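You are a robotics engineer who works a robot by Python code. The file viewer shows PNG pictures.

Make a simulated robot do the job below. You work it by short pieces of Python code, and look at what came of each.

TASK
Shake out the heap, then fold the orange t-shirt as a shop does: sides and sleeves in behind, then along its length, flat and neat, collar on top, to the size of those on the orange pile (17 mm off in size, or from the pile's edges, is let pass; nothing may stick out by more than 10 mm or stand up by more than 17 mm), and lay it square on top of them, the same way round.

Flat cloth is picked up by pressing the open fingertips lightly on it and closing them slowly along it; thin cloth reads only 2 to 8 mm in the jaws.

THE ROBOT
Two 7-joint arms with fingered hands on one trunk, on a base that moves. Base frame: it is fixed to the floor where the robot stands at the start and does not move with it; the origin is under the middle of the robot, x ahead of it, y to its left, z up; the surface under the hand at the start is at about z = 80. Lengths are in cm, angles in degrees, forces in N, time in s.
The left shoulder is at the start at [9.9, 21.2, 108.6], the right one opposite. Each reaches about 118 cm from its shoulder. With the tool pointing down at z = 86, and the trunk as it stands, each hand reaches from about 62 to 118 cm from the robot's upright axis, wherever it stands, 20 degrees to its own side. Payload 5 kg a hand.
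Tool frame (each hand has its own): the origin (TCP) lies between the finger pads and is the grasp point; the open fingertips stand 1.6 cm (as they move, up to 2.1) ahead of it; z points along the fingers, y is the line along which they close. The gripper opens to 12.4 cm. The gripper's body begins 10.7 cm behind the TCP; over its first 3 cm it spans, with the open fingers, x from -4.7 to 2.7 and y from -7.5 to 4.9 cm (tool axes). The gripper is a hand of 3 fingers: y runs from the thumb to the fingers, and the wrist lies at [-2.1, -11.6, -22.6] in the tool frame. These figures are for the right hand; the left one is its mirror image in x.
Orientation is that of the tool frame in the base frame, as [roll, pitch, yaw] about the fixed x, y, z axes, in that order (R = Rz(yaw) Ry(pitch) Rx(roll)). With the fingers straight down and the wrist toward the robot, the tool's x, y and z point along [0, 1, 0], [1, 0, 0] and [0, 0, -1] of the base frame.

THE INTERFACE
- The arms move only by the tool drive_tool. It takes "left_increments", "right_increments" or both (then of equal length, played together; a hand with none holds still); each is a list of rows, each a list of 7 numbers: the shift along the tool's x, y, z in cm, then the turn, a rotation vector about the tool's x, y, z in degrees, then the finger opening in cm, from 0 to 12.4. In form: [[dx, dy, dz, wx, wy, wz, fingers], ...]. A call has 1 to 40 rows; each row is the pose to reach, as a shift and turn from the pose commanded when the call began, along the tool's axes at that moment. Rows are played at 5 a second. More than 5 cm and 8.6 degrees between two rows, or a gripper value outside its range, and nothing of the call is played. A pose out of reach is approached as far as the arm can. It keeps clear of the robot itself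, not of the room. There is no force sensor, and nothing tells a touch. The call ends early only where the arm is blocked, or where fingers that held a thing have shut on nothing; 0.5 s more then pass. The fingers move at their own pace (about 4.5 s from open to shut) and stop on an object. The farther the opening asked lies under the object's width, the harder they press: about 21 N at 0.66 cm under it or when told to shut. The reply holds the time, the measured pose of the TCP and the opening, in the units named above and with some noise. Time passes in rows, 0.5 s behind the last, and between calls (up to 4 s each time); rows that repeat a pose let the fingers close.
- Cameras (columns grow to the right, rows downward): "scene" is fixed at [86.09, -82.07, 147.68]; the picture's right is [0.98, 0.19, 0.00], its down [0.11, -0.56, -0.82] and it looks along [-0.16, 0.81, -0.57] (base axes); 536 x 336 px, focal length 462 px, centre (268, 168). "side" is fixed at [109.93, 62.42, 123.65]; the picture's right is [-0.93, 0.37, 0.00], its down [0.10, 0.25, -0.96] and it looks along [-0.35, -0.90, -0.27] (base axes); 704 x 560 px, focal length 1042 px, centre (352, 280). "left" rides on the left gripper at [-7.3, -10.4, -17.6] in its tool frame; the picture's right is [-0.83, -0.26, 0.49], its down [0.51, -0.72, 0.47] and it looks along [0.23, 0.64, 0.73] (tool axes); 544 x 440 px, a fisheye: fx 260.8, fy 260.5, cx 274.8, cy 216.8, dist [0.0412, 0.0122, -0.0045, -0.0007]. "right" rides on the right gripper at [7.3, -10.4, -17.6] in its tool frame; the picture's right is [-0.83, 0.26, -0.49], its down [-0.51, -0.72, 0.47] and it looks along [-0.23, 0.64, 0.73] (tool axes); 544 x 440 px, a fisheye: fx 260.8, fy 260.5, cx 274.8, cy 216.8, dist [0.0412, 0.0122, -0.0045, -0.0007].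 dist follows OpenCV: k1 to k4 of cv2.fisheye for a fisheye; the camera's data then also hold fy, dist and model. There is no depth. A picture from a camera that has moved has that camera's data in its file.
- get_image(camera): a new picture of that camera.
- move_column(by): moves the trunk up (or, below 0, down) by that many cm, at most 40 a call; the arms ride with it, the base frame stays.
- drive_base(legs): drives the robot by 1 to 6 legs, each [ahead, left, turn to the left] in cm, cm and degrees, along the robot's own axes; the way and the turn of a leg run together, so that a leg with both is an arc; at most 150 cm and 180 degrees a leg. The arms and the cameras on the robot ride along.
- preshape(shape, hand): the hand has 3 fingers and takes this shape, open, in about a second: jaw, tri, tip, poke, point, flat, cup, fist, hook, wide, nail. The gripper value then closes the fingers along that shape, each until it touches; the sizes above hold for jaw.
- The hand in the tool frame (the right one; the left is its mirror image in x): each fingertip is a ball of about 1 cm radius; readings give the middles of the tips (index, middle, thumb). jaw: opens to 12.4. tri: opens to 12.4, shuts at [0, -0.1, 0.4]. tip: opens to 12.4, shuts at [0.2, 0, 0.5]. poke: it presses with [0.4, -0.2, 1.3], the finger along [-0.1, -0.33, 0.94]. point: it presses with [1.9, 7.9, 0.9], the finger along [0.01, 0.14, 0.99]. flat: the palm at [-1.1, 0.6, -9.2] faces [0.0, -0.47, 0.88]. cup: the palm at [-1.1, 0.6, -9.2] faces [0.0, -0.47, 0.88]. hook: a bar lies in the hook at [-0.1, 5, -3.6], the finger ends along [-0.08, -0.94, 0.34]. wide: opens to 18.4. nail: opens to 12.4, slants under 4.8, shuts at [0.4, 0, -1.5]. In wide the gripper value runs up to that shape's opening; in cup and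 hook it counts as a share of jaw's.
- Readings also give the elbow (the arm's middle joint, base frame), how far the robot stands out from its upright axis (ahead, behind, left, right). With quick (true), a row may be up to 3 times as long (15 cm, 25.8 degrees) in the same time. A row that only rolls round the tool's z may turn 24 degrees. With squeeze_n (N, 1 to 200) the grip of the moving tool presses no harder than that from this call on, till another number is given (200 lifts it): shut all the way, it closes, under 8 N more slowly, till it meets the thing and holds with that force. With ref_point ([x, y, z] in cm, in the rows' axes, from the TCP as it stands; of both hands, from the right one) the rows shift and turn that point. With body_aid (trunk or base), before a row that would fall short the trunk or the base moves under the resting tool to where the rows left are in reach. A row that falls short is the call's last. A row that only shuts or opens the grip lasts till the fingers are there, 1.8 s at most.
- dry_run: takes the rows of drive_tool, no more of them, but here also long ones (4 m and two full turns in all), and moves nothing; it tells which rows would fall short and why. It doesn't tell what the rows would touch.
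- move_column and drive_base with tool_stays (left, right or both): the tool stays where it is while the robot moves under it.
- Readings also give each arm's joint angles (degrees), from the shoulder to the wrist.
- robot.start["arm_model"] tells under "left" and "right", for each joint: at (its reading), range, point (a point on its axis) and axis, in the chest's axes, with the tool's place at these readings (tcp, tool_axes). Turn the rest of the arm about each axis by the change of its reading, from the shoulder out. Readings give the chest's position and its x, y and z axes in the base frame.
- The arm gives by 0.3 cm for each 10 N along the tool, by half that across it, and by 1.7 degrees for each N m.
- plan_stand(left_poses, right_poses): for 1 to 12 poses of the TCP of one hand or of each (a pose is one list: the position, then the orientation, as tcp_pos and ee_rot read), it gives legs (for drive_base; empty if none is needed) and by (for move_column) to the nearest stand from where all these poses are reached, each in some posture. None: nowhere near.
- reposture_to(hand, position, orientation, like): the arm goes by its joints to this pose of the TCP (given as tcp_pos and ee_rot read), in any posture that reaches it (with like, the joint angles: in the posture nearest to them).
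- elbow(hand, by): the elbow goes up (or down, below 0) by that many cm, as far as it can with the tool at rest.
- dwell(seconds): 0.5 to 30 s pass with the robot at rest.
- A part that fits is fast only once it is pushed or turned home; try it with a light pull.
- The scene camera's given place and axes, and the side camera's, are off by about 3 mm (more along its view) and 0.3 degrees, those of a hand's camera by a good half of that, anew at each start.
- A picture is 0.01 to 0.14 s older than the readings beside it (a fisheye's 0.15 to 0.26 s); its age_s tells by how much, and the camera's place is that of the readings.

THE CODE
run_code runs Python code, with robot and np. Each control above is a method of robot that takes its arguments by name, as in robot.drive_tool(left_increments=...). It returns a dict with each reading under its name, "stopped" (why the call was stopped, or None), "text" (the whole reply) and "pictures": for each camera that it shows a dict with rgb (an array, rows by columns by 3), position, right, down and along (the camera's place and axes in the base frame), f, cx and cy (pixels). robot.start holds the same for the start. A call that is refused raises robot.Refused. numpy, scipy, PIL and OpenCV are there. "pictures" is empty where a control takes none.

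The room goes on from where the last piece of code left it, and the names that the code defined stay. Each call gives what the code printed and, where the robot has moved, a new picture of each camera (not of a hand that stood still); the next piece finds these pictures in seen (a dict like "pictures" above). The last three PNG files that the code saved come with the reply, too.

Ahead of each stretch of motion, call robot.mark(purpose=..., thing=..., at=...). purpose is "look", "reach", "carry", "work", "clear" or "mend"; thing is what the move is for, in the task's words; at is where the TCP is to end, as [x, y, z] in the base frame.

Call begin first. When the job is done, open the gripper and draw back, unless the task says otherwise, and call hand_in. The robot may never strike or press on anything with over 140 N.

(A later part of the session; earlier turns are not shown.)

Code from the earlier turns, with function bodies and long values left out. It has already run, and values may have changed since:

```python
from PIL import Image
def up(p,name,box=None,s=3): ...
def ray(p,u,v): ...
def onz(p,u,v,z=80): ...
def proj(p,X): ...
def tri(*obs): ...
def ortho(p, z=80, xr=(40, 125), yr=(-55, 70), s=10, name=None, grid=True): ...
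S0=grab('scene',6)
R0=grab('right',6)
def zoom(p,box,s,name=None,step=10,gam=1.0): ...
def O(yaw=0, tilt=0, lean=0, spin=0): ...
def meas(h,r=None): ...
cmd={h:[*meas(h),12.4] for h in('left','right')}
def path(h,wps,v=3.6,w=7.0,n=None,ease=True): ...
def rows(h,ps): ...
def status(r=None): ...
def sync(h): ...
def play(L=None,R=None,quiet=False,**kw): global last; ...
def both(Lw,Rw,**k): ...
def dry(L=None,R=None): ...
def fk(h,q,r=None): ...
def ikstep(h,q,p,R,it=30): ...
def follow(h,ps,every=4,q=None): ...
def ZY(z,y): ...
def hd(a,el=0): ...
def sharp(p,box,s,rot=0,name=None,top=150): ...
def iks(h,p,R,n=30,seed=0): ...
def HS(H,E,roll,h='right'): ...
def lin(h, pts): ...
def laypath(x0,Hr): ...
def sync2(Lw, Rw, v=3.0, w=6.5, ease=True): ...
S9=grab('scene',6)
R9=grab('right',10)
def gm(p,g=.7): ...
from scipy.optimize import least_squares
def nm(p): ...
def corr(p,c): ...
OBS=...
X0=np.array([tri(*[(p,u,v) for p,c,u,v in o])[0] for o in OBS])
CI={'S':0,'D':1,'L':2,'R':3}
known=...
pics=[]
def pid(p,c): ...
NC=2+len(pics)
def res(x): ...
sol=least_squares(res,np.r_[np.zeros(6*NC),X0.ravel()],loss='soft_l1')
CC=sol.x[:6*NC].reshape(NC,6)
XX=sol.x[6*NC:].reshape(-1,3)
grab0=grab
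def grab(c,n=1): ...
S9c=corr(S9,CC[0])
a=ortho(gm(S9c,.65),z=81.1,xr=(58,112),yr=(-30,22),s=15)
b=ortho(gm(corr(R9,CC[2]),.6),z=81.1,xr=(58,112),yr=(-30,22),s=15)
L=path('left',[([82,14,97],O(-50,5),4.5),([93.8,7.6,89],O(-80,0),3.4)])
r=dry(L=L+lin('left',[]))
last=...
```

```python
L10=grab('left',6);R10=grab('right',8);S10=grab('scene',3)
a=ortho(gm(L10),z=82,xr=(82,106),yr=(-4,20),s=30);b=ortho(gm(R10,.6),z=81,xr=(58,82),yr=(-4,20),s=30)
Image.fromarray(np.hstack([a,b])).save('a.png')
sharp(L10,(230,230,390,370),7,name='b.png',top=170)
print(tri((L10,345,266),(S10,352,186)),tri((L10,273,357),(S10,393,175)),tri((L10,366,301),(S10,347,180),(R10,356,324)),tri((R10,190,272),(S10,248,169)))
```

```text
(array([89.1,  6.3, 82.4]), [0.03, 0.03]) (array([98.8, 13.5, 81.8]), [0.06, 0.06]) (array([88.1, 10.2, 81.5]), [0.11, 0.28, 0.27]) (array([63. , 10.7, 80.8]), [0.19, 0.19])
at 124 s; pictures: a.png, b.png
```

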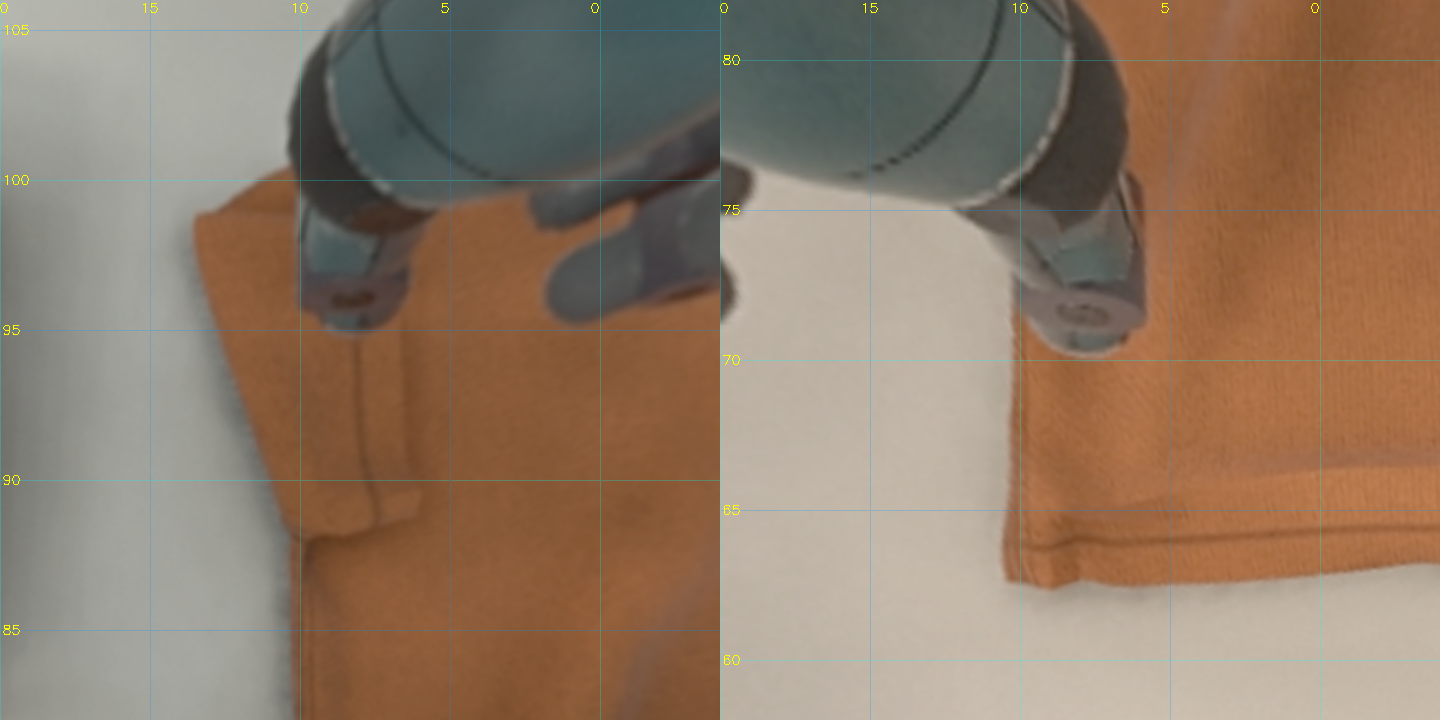

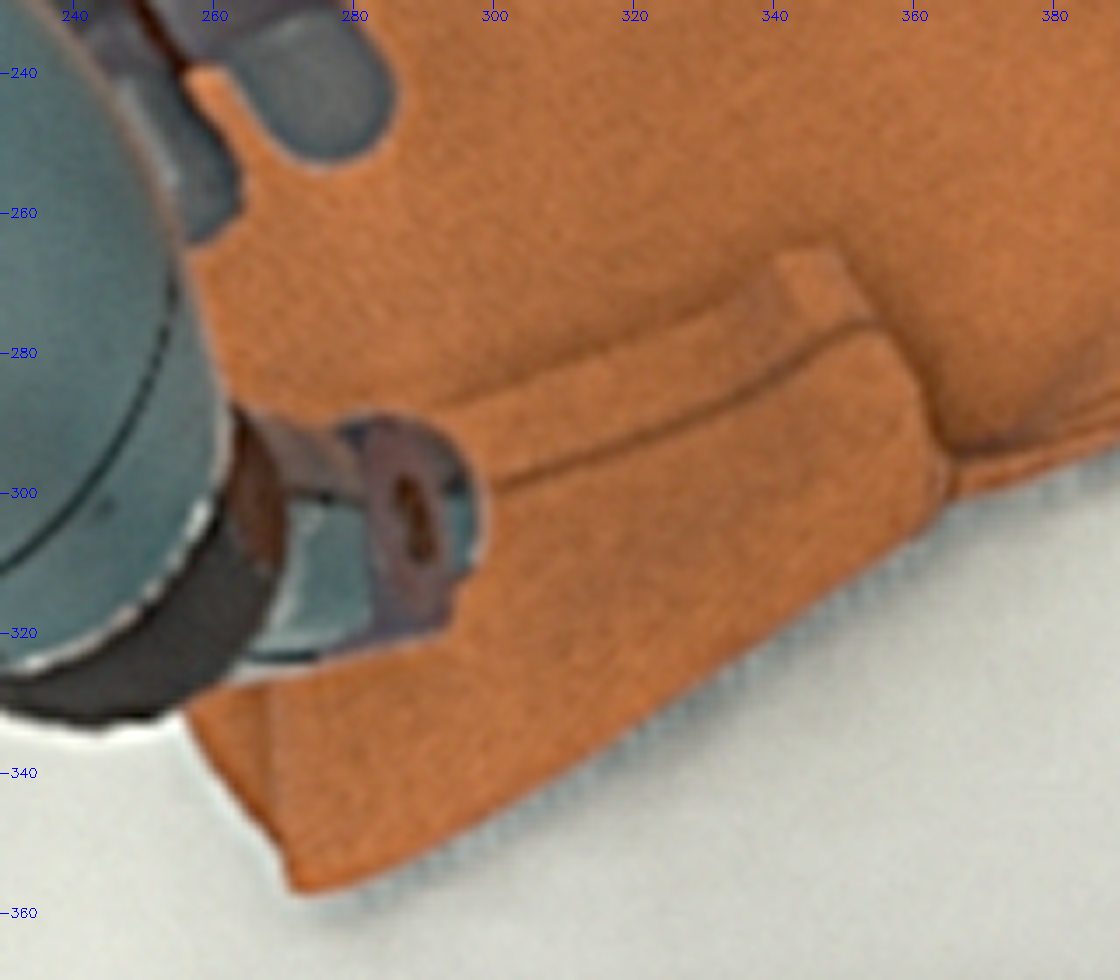

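```python
robot.mark(purpose='reach',thing='left sleeve and left hem corner of the t-shirt',at=[93.8,7.6,82.4])
L,Rr=sync2([([93.8,7.6,85],None,3.4),([93.8,7.6,82.4],None,3.4)],[([67.5,9.8,85],O(85,0),4),([67.5,9.8,81.55],None,4)],v=2.0)
play(L+[L[-1]],Rr+[Rr[-1]]);print(last['left_fingertips'],last['right_fingertips'])
np.set_printoptions(precision=2)
print(last['left_tcp_pos'],last['right_tcp_pos'])
```

```text
TEXT ["left joints allow a turn about the tool's z of: [40.0, -200.0]", "right joints allow a turn about the tool's z of: [150.0, -110.0]"]
left [93.8  7.5 82.5] [180.0, 0.0, 10.0] gap 3.65 err [-0.1 -0.1  0.1] 0.0 J [111.4, 23.6, -62.6, 57.5, 95.8, -76.6, -52.3] elb [53.91, 37.4, 98.71]
right [67.5  9.8 82.3] [-179.7, 0.0, 175.1] gap 3.86 err [0.  0.  0.8] 0.3 J [115.8, 30.9, -81.6, 104.5, 90.8, -59.4, -14.5] elb [52.18, -42.7, 101.39]
t 126.5 stopped None
[[-0.93, 2.7, 0.44], [1.64, 2.71, 0.46], [0.04, -2.7, 0.35]] [[0.82, 2.87, 0.55], [-1.6, 2.99, 0.49], [0.06, -2.98, 0.34]]
[93.75, 7.54, 82.46] [67.52, 9.83, 82.32]
at 127 s; pictures: scene, right, left, side
```

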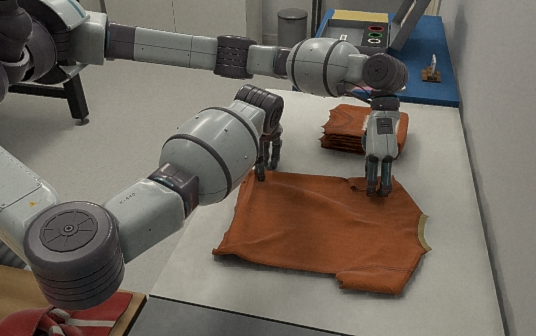

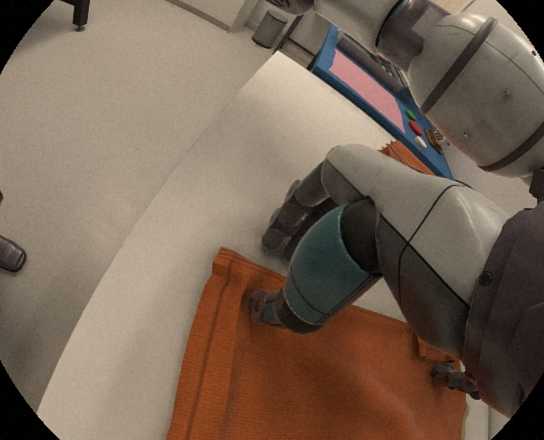

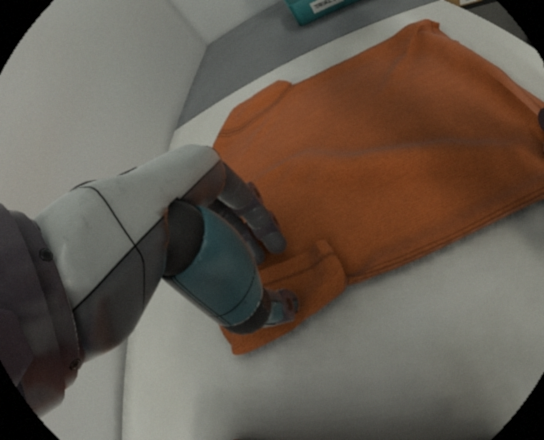

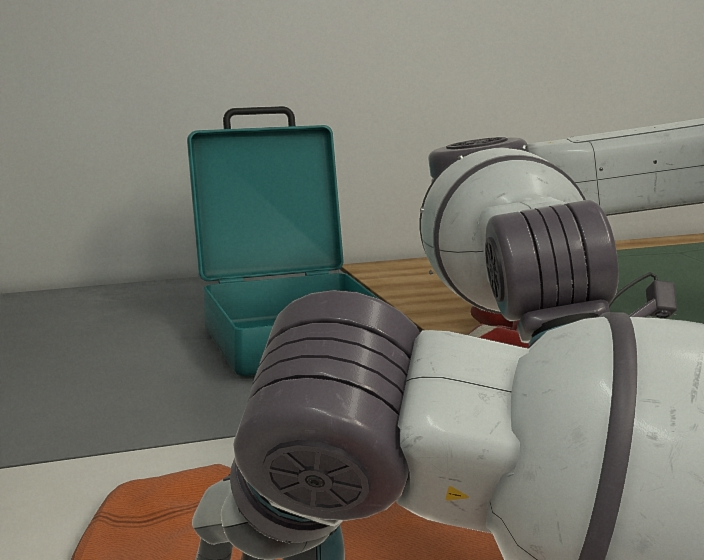

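```python
L=lin('left',[(None,None,3.4,2),([94.1,6.0,82.35],None,0,9),(None,None,0,3)])
Rr=lin('right',[([67.5,9.8,82.15],None,4,2),([67.3,7.9,82.15],None,0,9),(None,None,0,3)])
play(L,Rr);print(last['left_fingertips'],last['right_fingertips'])
a=sharp(grab('left',4),(200,200,380,350),5,top=170);b=sharp(grab('right',4),(180,200,360,350),5,top=150)
Image.fromarray(np.hstack([a,b])).save('a.png')
```

```text
TEXT ["left joints allow a turn about the tool's z of: [40.0, -200.0]", "right joints allow a turn about the tool's z of: [150.0, -110.0]"]
left [94.11  5.94 82.36] [180.0, 0.0, 10.0] gap 0.0 err [ 0.01 -0.06  0.01] 0.0 J [112.1, 22.2, -63.9, 56.4, 96.3, -75.7, -52.0] elb [54.39, 36.3, 99.09]
right [67.31  7.87 82.39] [-180.0, -0.1, 175.1] gap 0.0 err [ 0.01 -0.03  0.24] 0.1 J [115.1, 33.2, -80.8, 105.9, 91.5, -59.6, -15.7] elb [51.2, -44.42, 101.21]
t 129.8 stopped None
[[-0.83, 0.93, 0.46], [1.66, 0.53, 0.49], [0.0, -0.63, 0.42]] [[1.37, 0.32, 0.49], [-1.5, 0.25, 0.58], [0.0, -1.03, 0.46]]
at 130 s; pictures: scene, right, left, side, a.png
```

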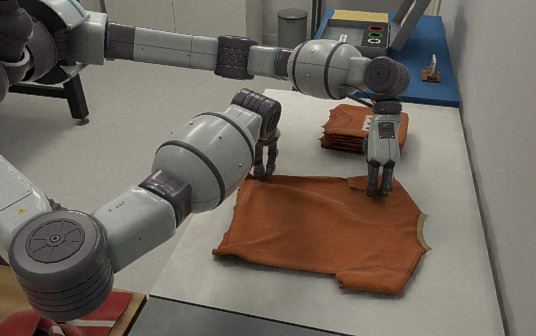

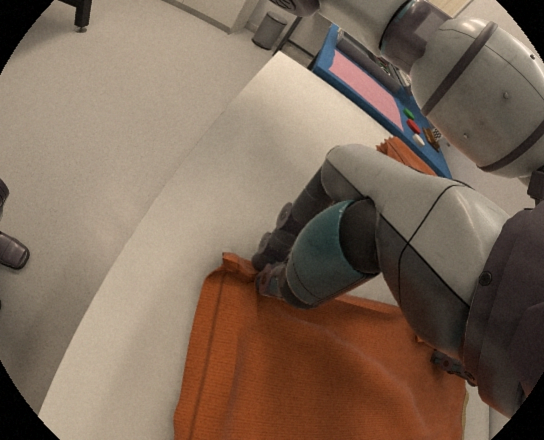

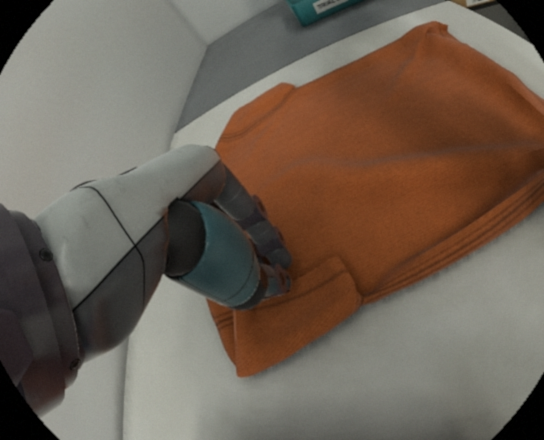

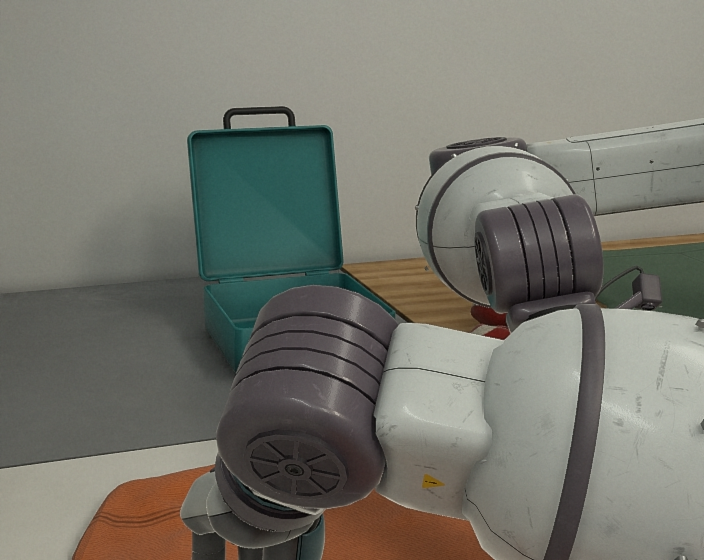

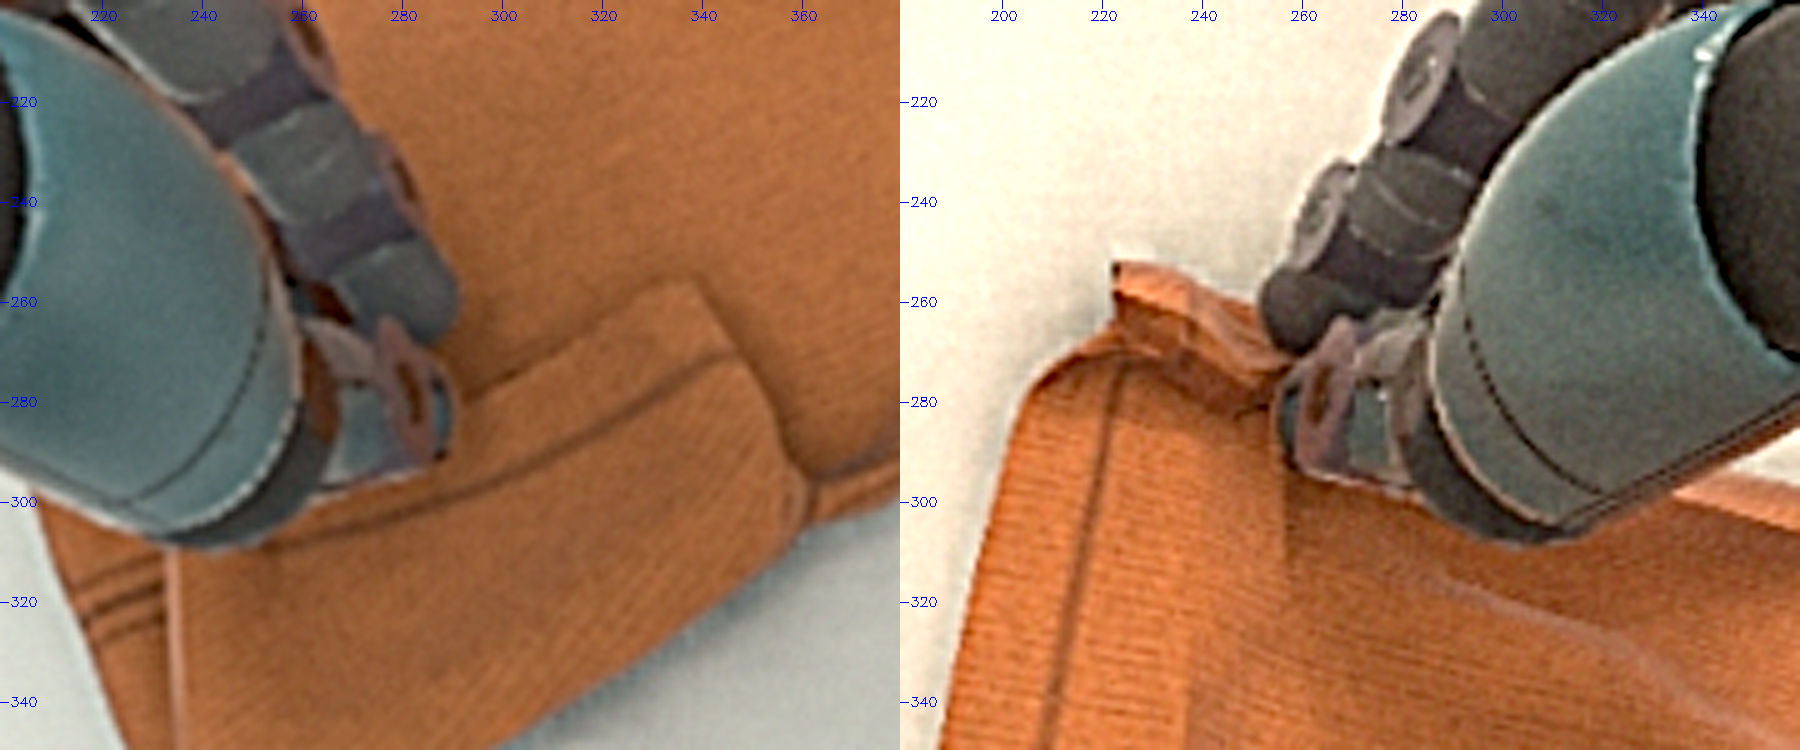

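```python
robot.mark(purpose='mend',thing='left sleeve of the t-shirt, which the pinch missed',at=[93.8,7.9,82])
L=lin('left',[([94,6.2,83.6],None,0,2),([93.7,7.9,83.6],None,4,7),([93.7,7.9,81.9],None,4,3),(None,None,4,1)])
Rr=lin('right',[([67.3,7.6,84],None,0,4)])
play(L,Rr);print(last['left_fingertips'],last['right_fingertips'])
a=sharp(grab('left',4),(200,200,380,350),5,top=170);b=sharp(grab('right',4),(180,200,360,350),5,top=150)
Image.fromarray(np.hstack([a,b])).save('a.png')
```

```text
TEXT ["left joints allow a turn about the tool's z of: [40.0, -200.0]", "right joints allow a turn about the tool's z of: [170.0, -160.0]"]
left [93.79  7.86 82.16] [-179.9, -0.1, 10.0] gap 4.08 err [ 0.09 -0.04  0.26] 0.1 J [111.3, 23.8, -62.9, 57.6, 95.8, -76.4, -52.5] elb [53.89, 37.6, 98.59]
right [67.25  7.63 84.  ] [-180.0, -0.1, 175.1] gap 0.0 err [-0.05  0.03  0.  ] 0.1 J [115.9, 33.5, -79.8, 106.2, 92.5, -60.8, -15.5] elb [51.2, -44.61, 101.81]
t 132.9 stopped None
[[-0.93, 2.95, 0.47], [1.58, 2.83, 0.45], [0.02, -3.05, 0.33]] [[0.58, 0.35, 0.47], [-1.58, 0.39, 0.55], [-0.39, -0.96, 0.35]]
at 134 s; pictures: scene, right, left, side, a.png
```

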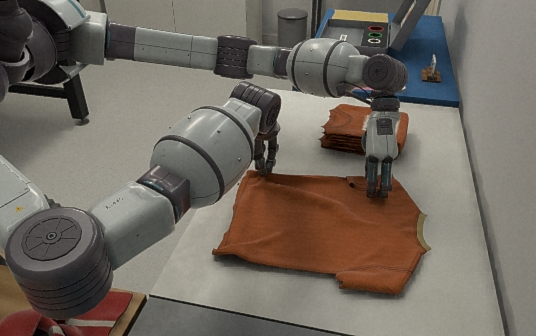

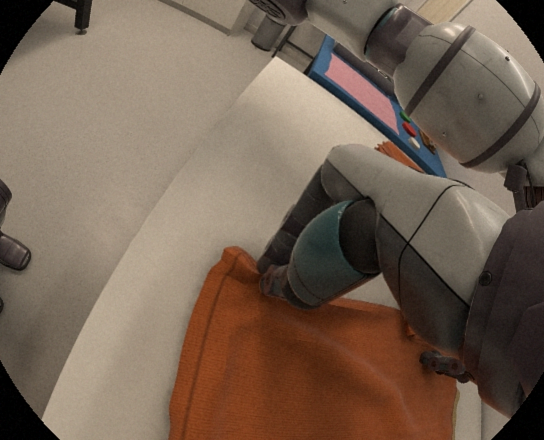

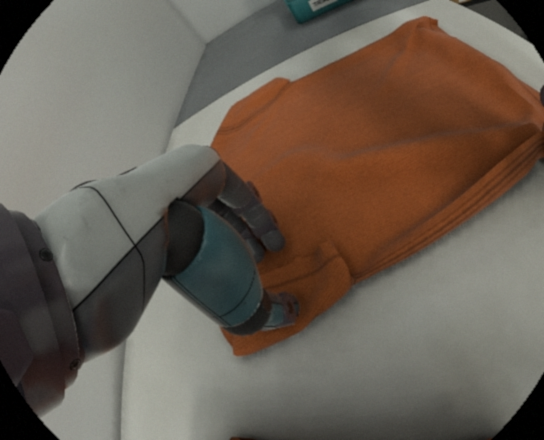

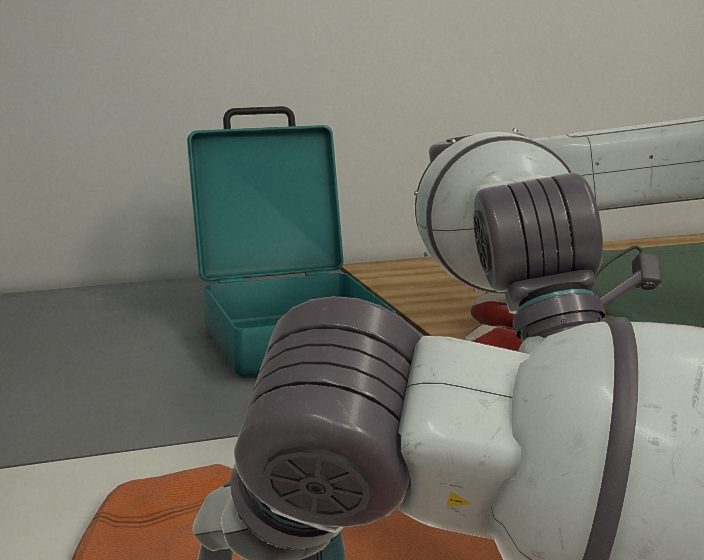

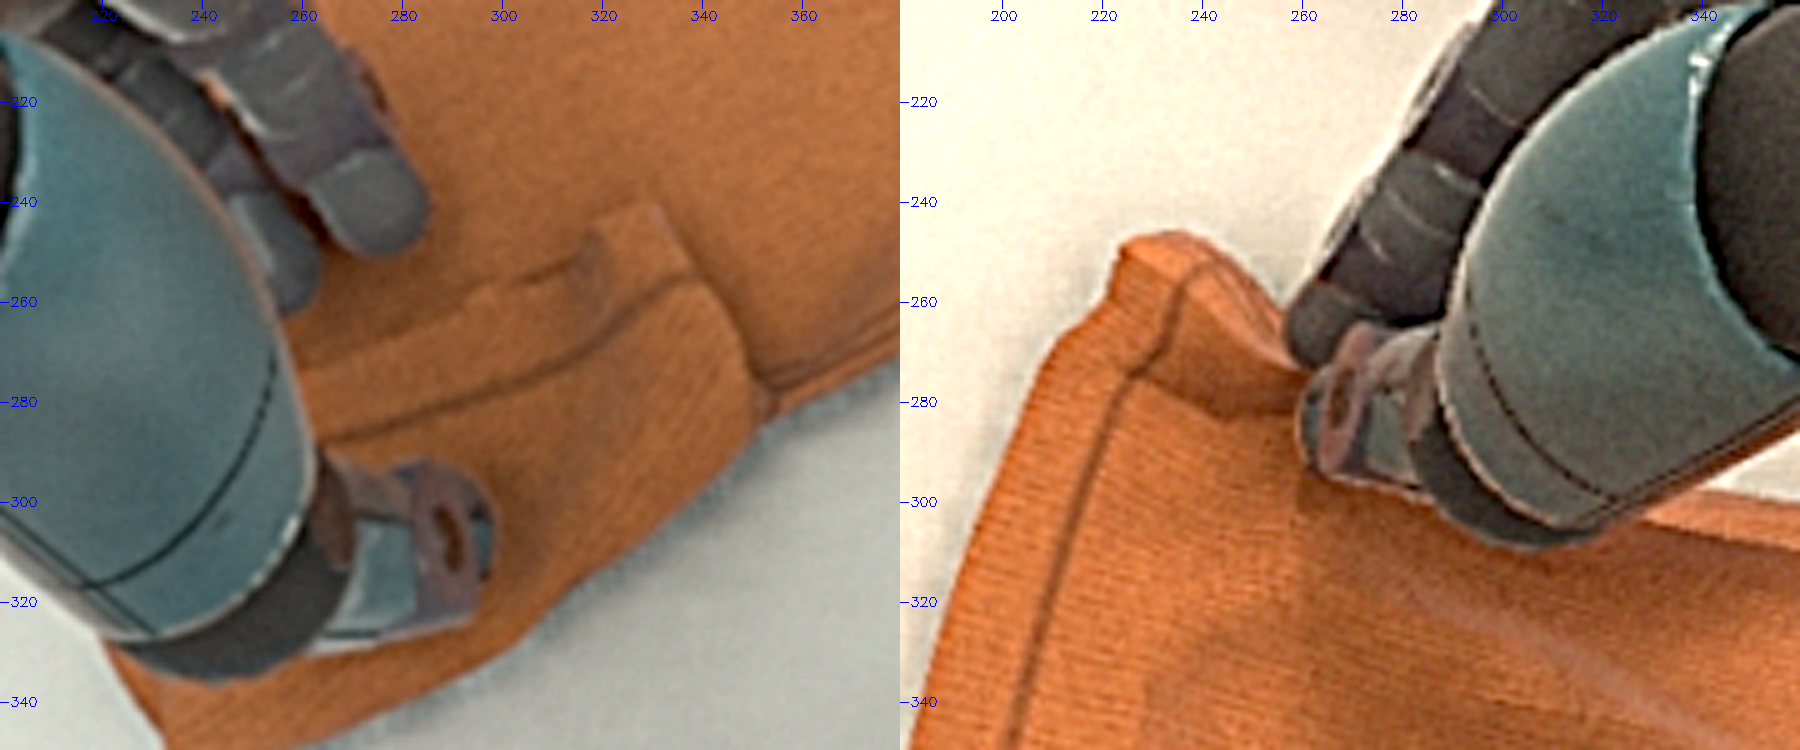

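```python
L=lin('left',[([94.05,6.0,81.95],None,0,10),(None,None,0,3)])
L+=[(np.array([94.05,6.0,z]),L[-1][1],0) for z in (82.5,83.5,84.5,85)]
play(L=L);print(last['left_fingertips'],last['right_fingertips'])
a=sharp(grab('left',4),(200,200,380,350),5,top=170);b=zoom(grab('scene',3),(325,150,425,225),10,gam=.65)
Image.fromarray(np.hstack([a,b])).save('a.png')
```

```text
TEXT ["left joints allow a turn about the tool's z of: [40.0, -200.0]"]
left [94.09  5.95 84.96] [180.0, 0.0, 10.0] gap 0.53 err [ 0.04 -0.05 -0.04] 0.0 J [113.5, 22.3, -63.2, 56.8, 96.3, -77.3, -50.8] elb [54.6, 36.41, 100.19]
right [67.29  7.63 83.98] [-180.0, -0.2, 175.1] gap 0.0 err [-0.01  0.03 -0.02] 0.2 J [116.0, 33.5, -79.8, 106.2, 92.5, -60.8, -15.4] elb [51.2, -44.61, 101.81]
t 141.7 stopped None
[[-0.74, 1.23, 0.53], [1.54, 1.03, 0.39], [-0.05, -0.74, 0.23]] [[0.58, 0.35, 0.47], [-1.58, 0.39, 0.55], [-0.39, -0.96, 0.35]]
at 143 s; pictures: scene, left, side, a.png
```

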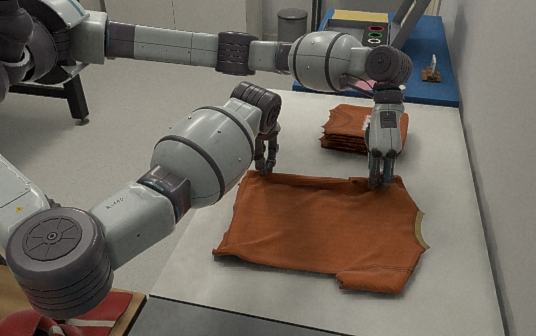

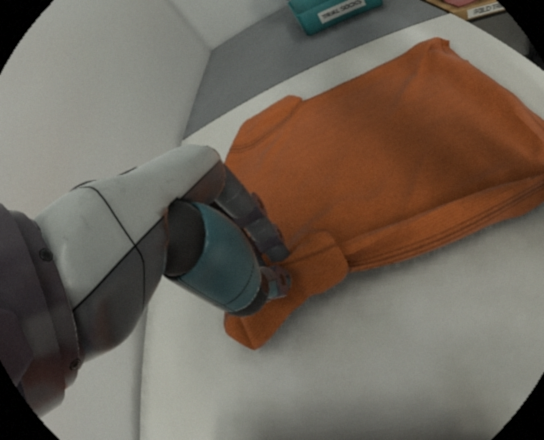

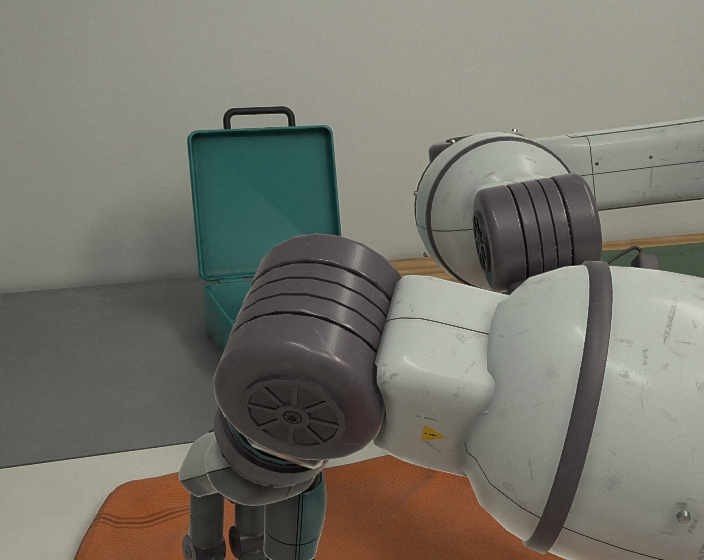

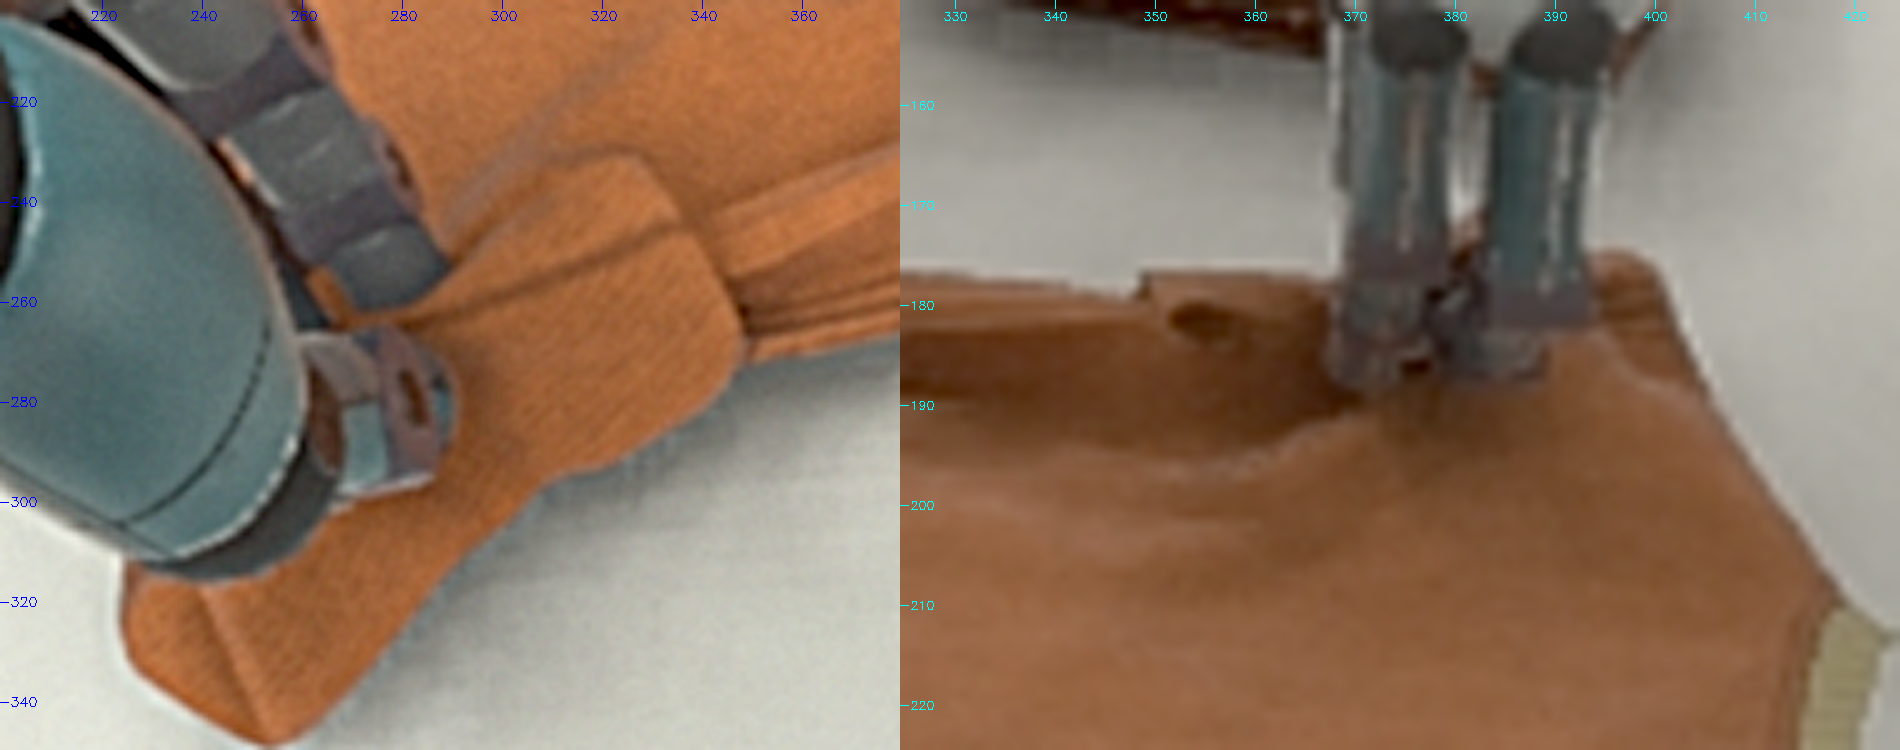

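```python
robot.mark(purpose='mend',thing='left sleeve of the t-shirt, pinched together with the body',at=[93.7,8,86])
L=lin('left',[([94.05,6.0,82.15],None,0,4),([93.7,7.9,82.05],None,4,9),([93.7,8.2,86.5],None,4,4)])
play(L=L)
L11=grab('left',5);S11=grab('scene',4)
a=sharp(L11,(220,220,400,370),5,top=170);b=zoom(S11,(325,155,425,230),10,gam=.65)
Image.fromarray(np.hstack([a,b])).save('a.png')
ortho(gm(S11,.65),z=81.1,xr=(58,112),yr=(-30,22),s=15,name='b.png');
```

```text
TEXT ["left joints allow a turn about the tool's z of: [40.0, -200.0]"]
left [93.71  8.2  86.47] [180.0, 0.0, 10.0] gap 4.05 err [ 0.01  0.   -0.03] 0.0 J [113.9, 24.3, -62.4, 58.2, 96.8, -78.8, -50.9] elb [54.19, 37.91, 100.7]
right [67.27  7.63 84.  ] [-180.0, -0.2, 175.1] gap 0.0 err [-0.03  0.03  0.  ] 0.2 J [116.0, 33.5, -79.8, 106.2, 92.5, -60.8, -15.4] elb [51.2, -44.61, 101.81]
t 146.5 stopped None
at 147 s; pictures: scene, left, side, a.png, b.png
```

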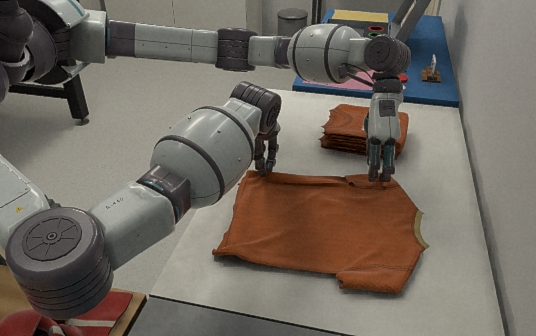

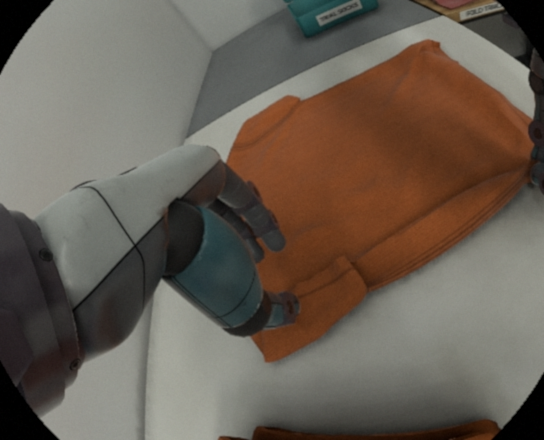

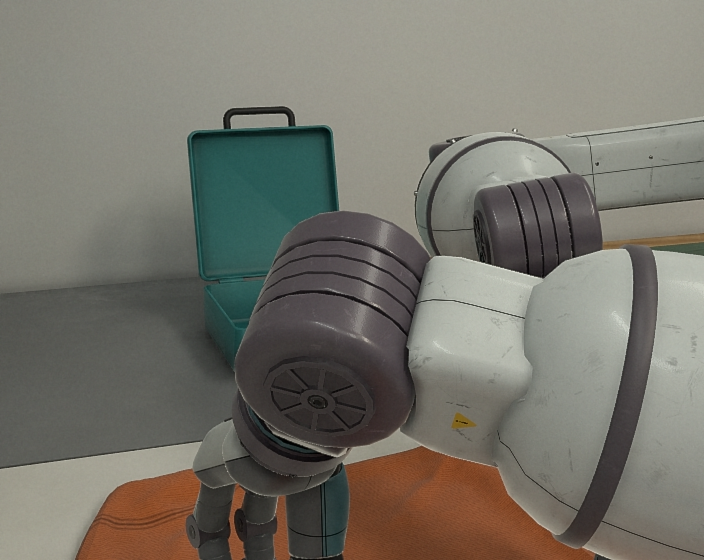

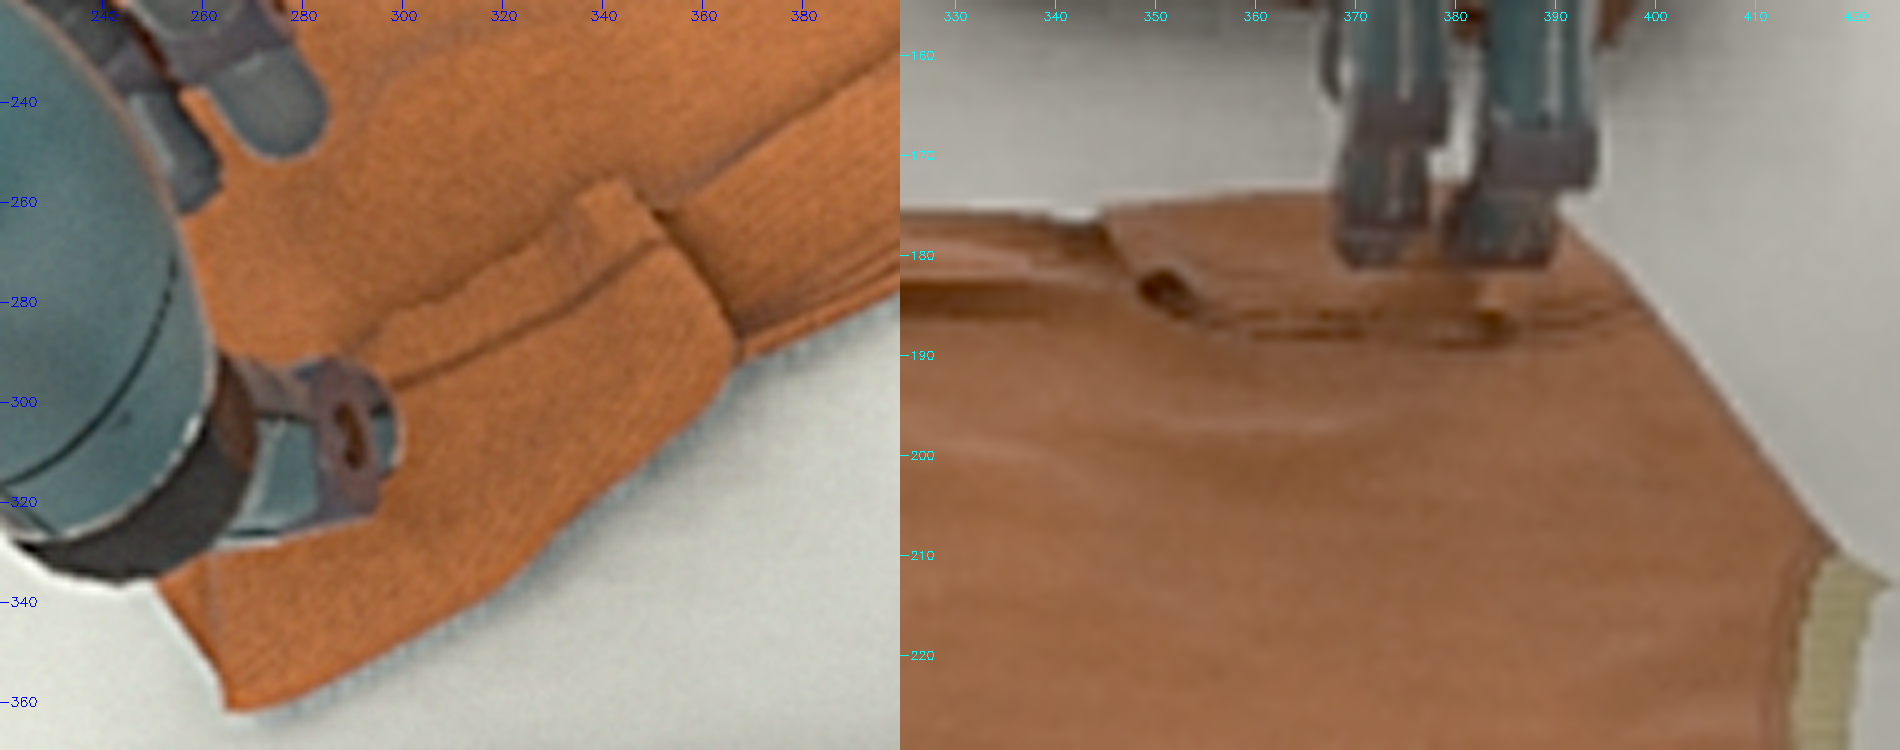

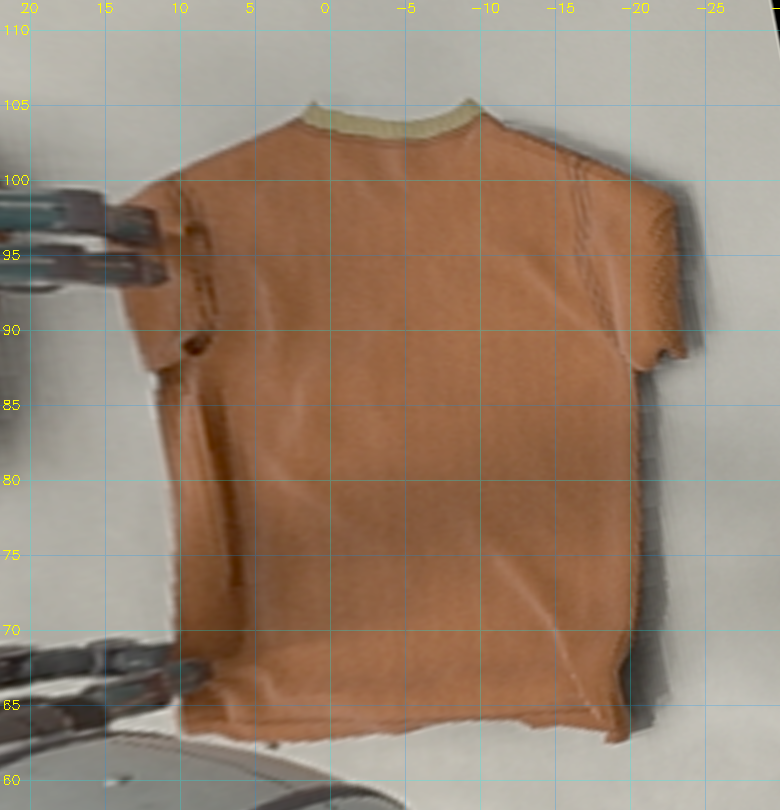

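```python
R11=grab('right',8)
sharp(R11,(370,280,450,370),10,name='a.png',top=150)
print('top',tri((L11,341,256.5),(S11,350,181)),'low',tri((L11,351,266),(S11,349,185)))
print('armpit',tri((L11,367,290),(S11,344.5,177)))
print('far fold',tri((L11,266,361),(S11,389,173)))
for u in [(330,269),(315,277),(298,283)]:
    print(u,[onz(L11,*u,z) for z in (81.5,82,82.5)],[proj(S11,onz(L11,*u,z)).round(1) for z in (81.5,82,82.5)])
zoom(S11,(335,168,395,195),25,'b.png',gam=.65,step=5);
```

```text
top (array([88.59,  7.3 , 83.1 ]), [0.0, 0.0]) low (array([88.35,  7.82, 81.49]), [0.14, 0.14])
armpit (array([87.31, 10.58, 81.75]), [0.06, 0.06])
far fold (array([98.06, 14.64, 81.6 ]), [0.1, 0.1])
(330, 269) [array([90.23,  7.4 , 81.5 ]), array([90.1 ,  7.61, 82.  ]), array([89.98,  7.83, 82.5 ])] [array([356.3, 186.9]), array([356. , 184.6]), array([355.8, 182.3])]
(315, 277) [array([91.86,  7.68, 81.5 ]), array([91.7 ,  7.89, 82.  ]), array([91.54,  8.1 , 82.5 ])] [array([363.3, 187. ]), array([362.9, 184.7]), array([362.5, 182.4])]
(298, 283) [array([93.71,  7.73, 81.5 ]), array([93.51,  7.94, 82.  ]), array([93.31,  8.14, 82.5 ])] [array([371.2, 187.8]), array([370.6, 185.4]), array([370. , 183.1])]
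at 147 s; pictures: a.png, b.png
```

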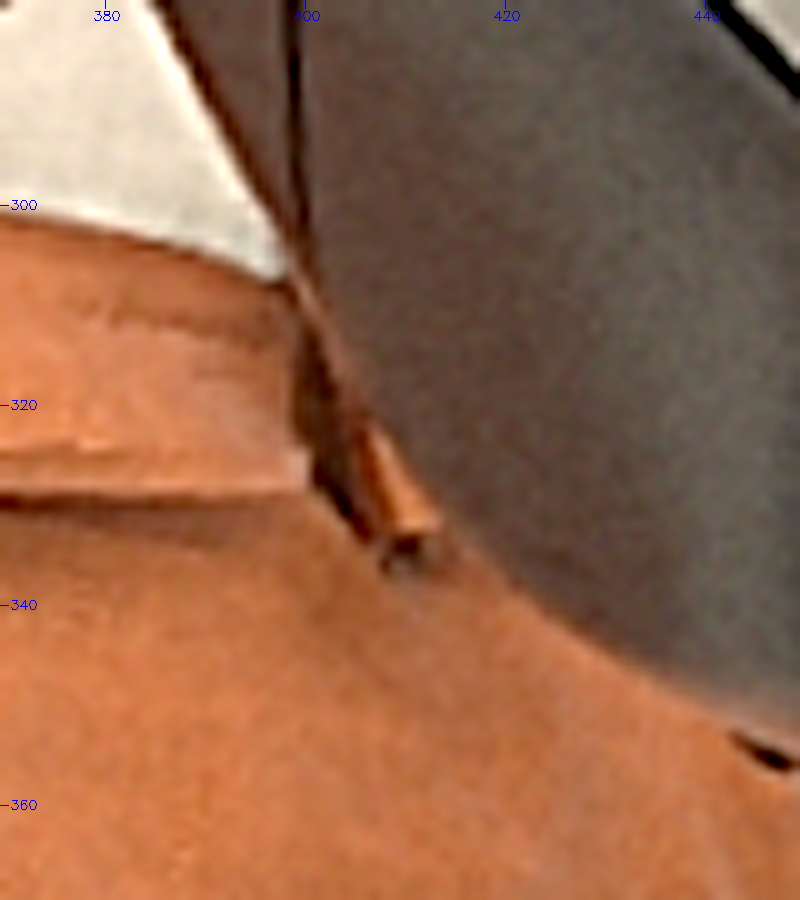

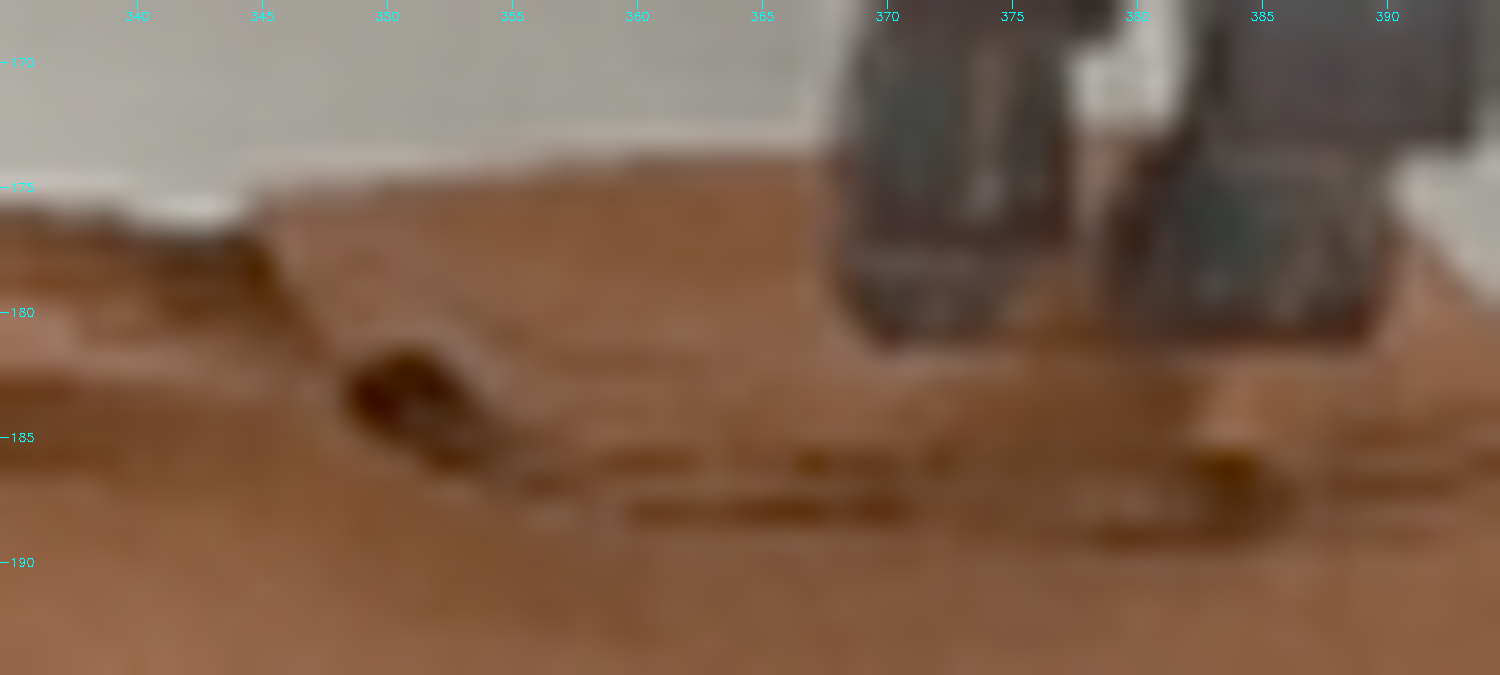

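```python
robot.mark(purpose='mend',thing='far end of the left cuff of the t-shirt',at=[93.9,8.9,82.2])
Ql=O(-8,3)
L=path('left',[([95.9,8.6,86.5],Ql,4.4)],w=8)
c0=list(cmd['left']);cmd['left']=list(L[-1])
L+=lin('left',[([95.9,8.6,82.25],None,4.4,4),(None,None,4.4,1)]);cmd['left']=c0
r=dry(L=L)
if 'every row is in reach' in r:
    play(L=L)
    a=sharp(grab('left',4),(200,200,380,350),5,top=170);b=zoom(grab('scene',3),(325,150,425,225),10,gam=.65)
    Image.fromarray(np.hstack([a,b])).save('a.png')
```

```text
every row is in reach
left fingertips at the last pose, as now bent (base frame): [[98.8, 7.4, 81.9], [99.1, 9.8, 81.9], [92.8, 9.0, 81.8]]
TEXT ["left joints allow a turn about the tool's z of: [100.0, -130.0]"]
left [95.97  8.62 82.42] [177.2, 0.1, 81.7] gap 4.45 err [0.07 0.02 0.17] 0.4 J [112.3, 30.9, -73.2, 81.3, 50.5, -67.1, 43.3] elb [51.7, 42.8, 99.39]
right [67.26  7.62 84.  ] [-180.0, -0.1, 175.1] gap 0.0 err [-0.04  0.02  0.  ] 0.1 J [115.9, 33.5, -79.8, 106.2, 92.5, -60.8, -15.5] elb [51.2, -44.61, 101.81]
t 150.2 stopped None
at 150 s; pictures: scene, left, side, a.png
```

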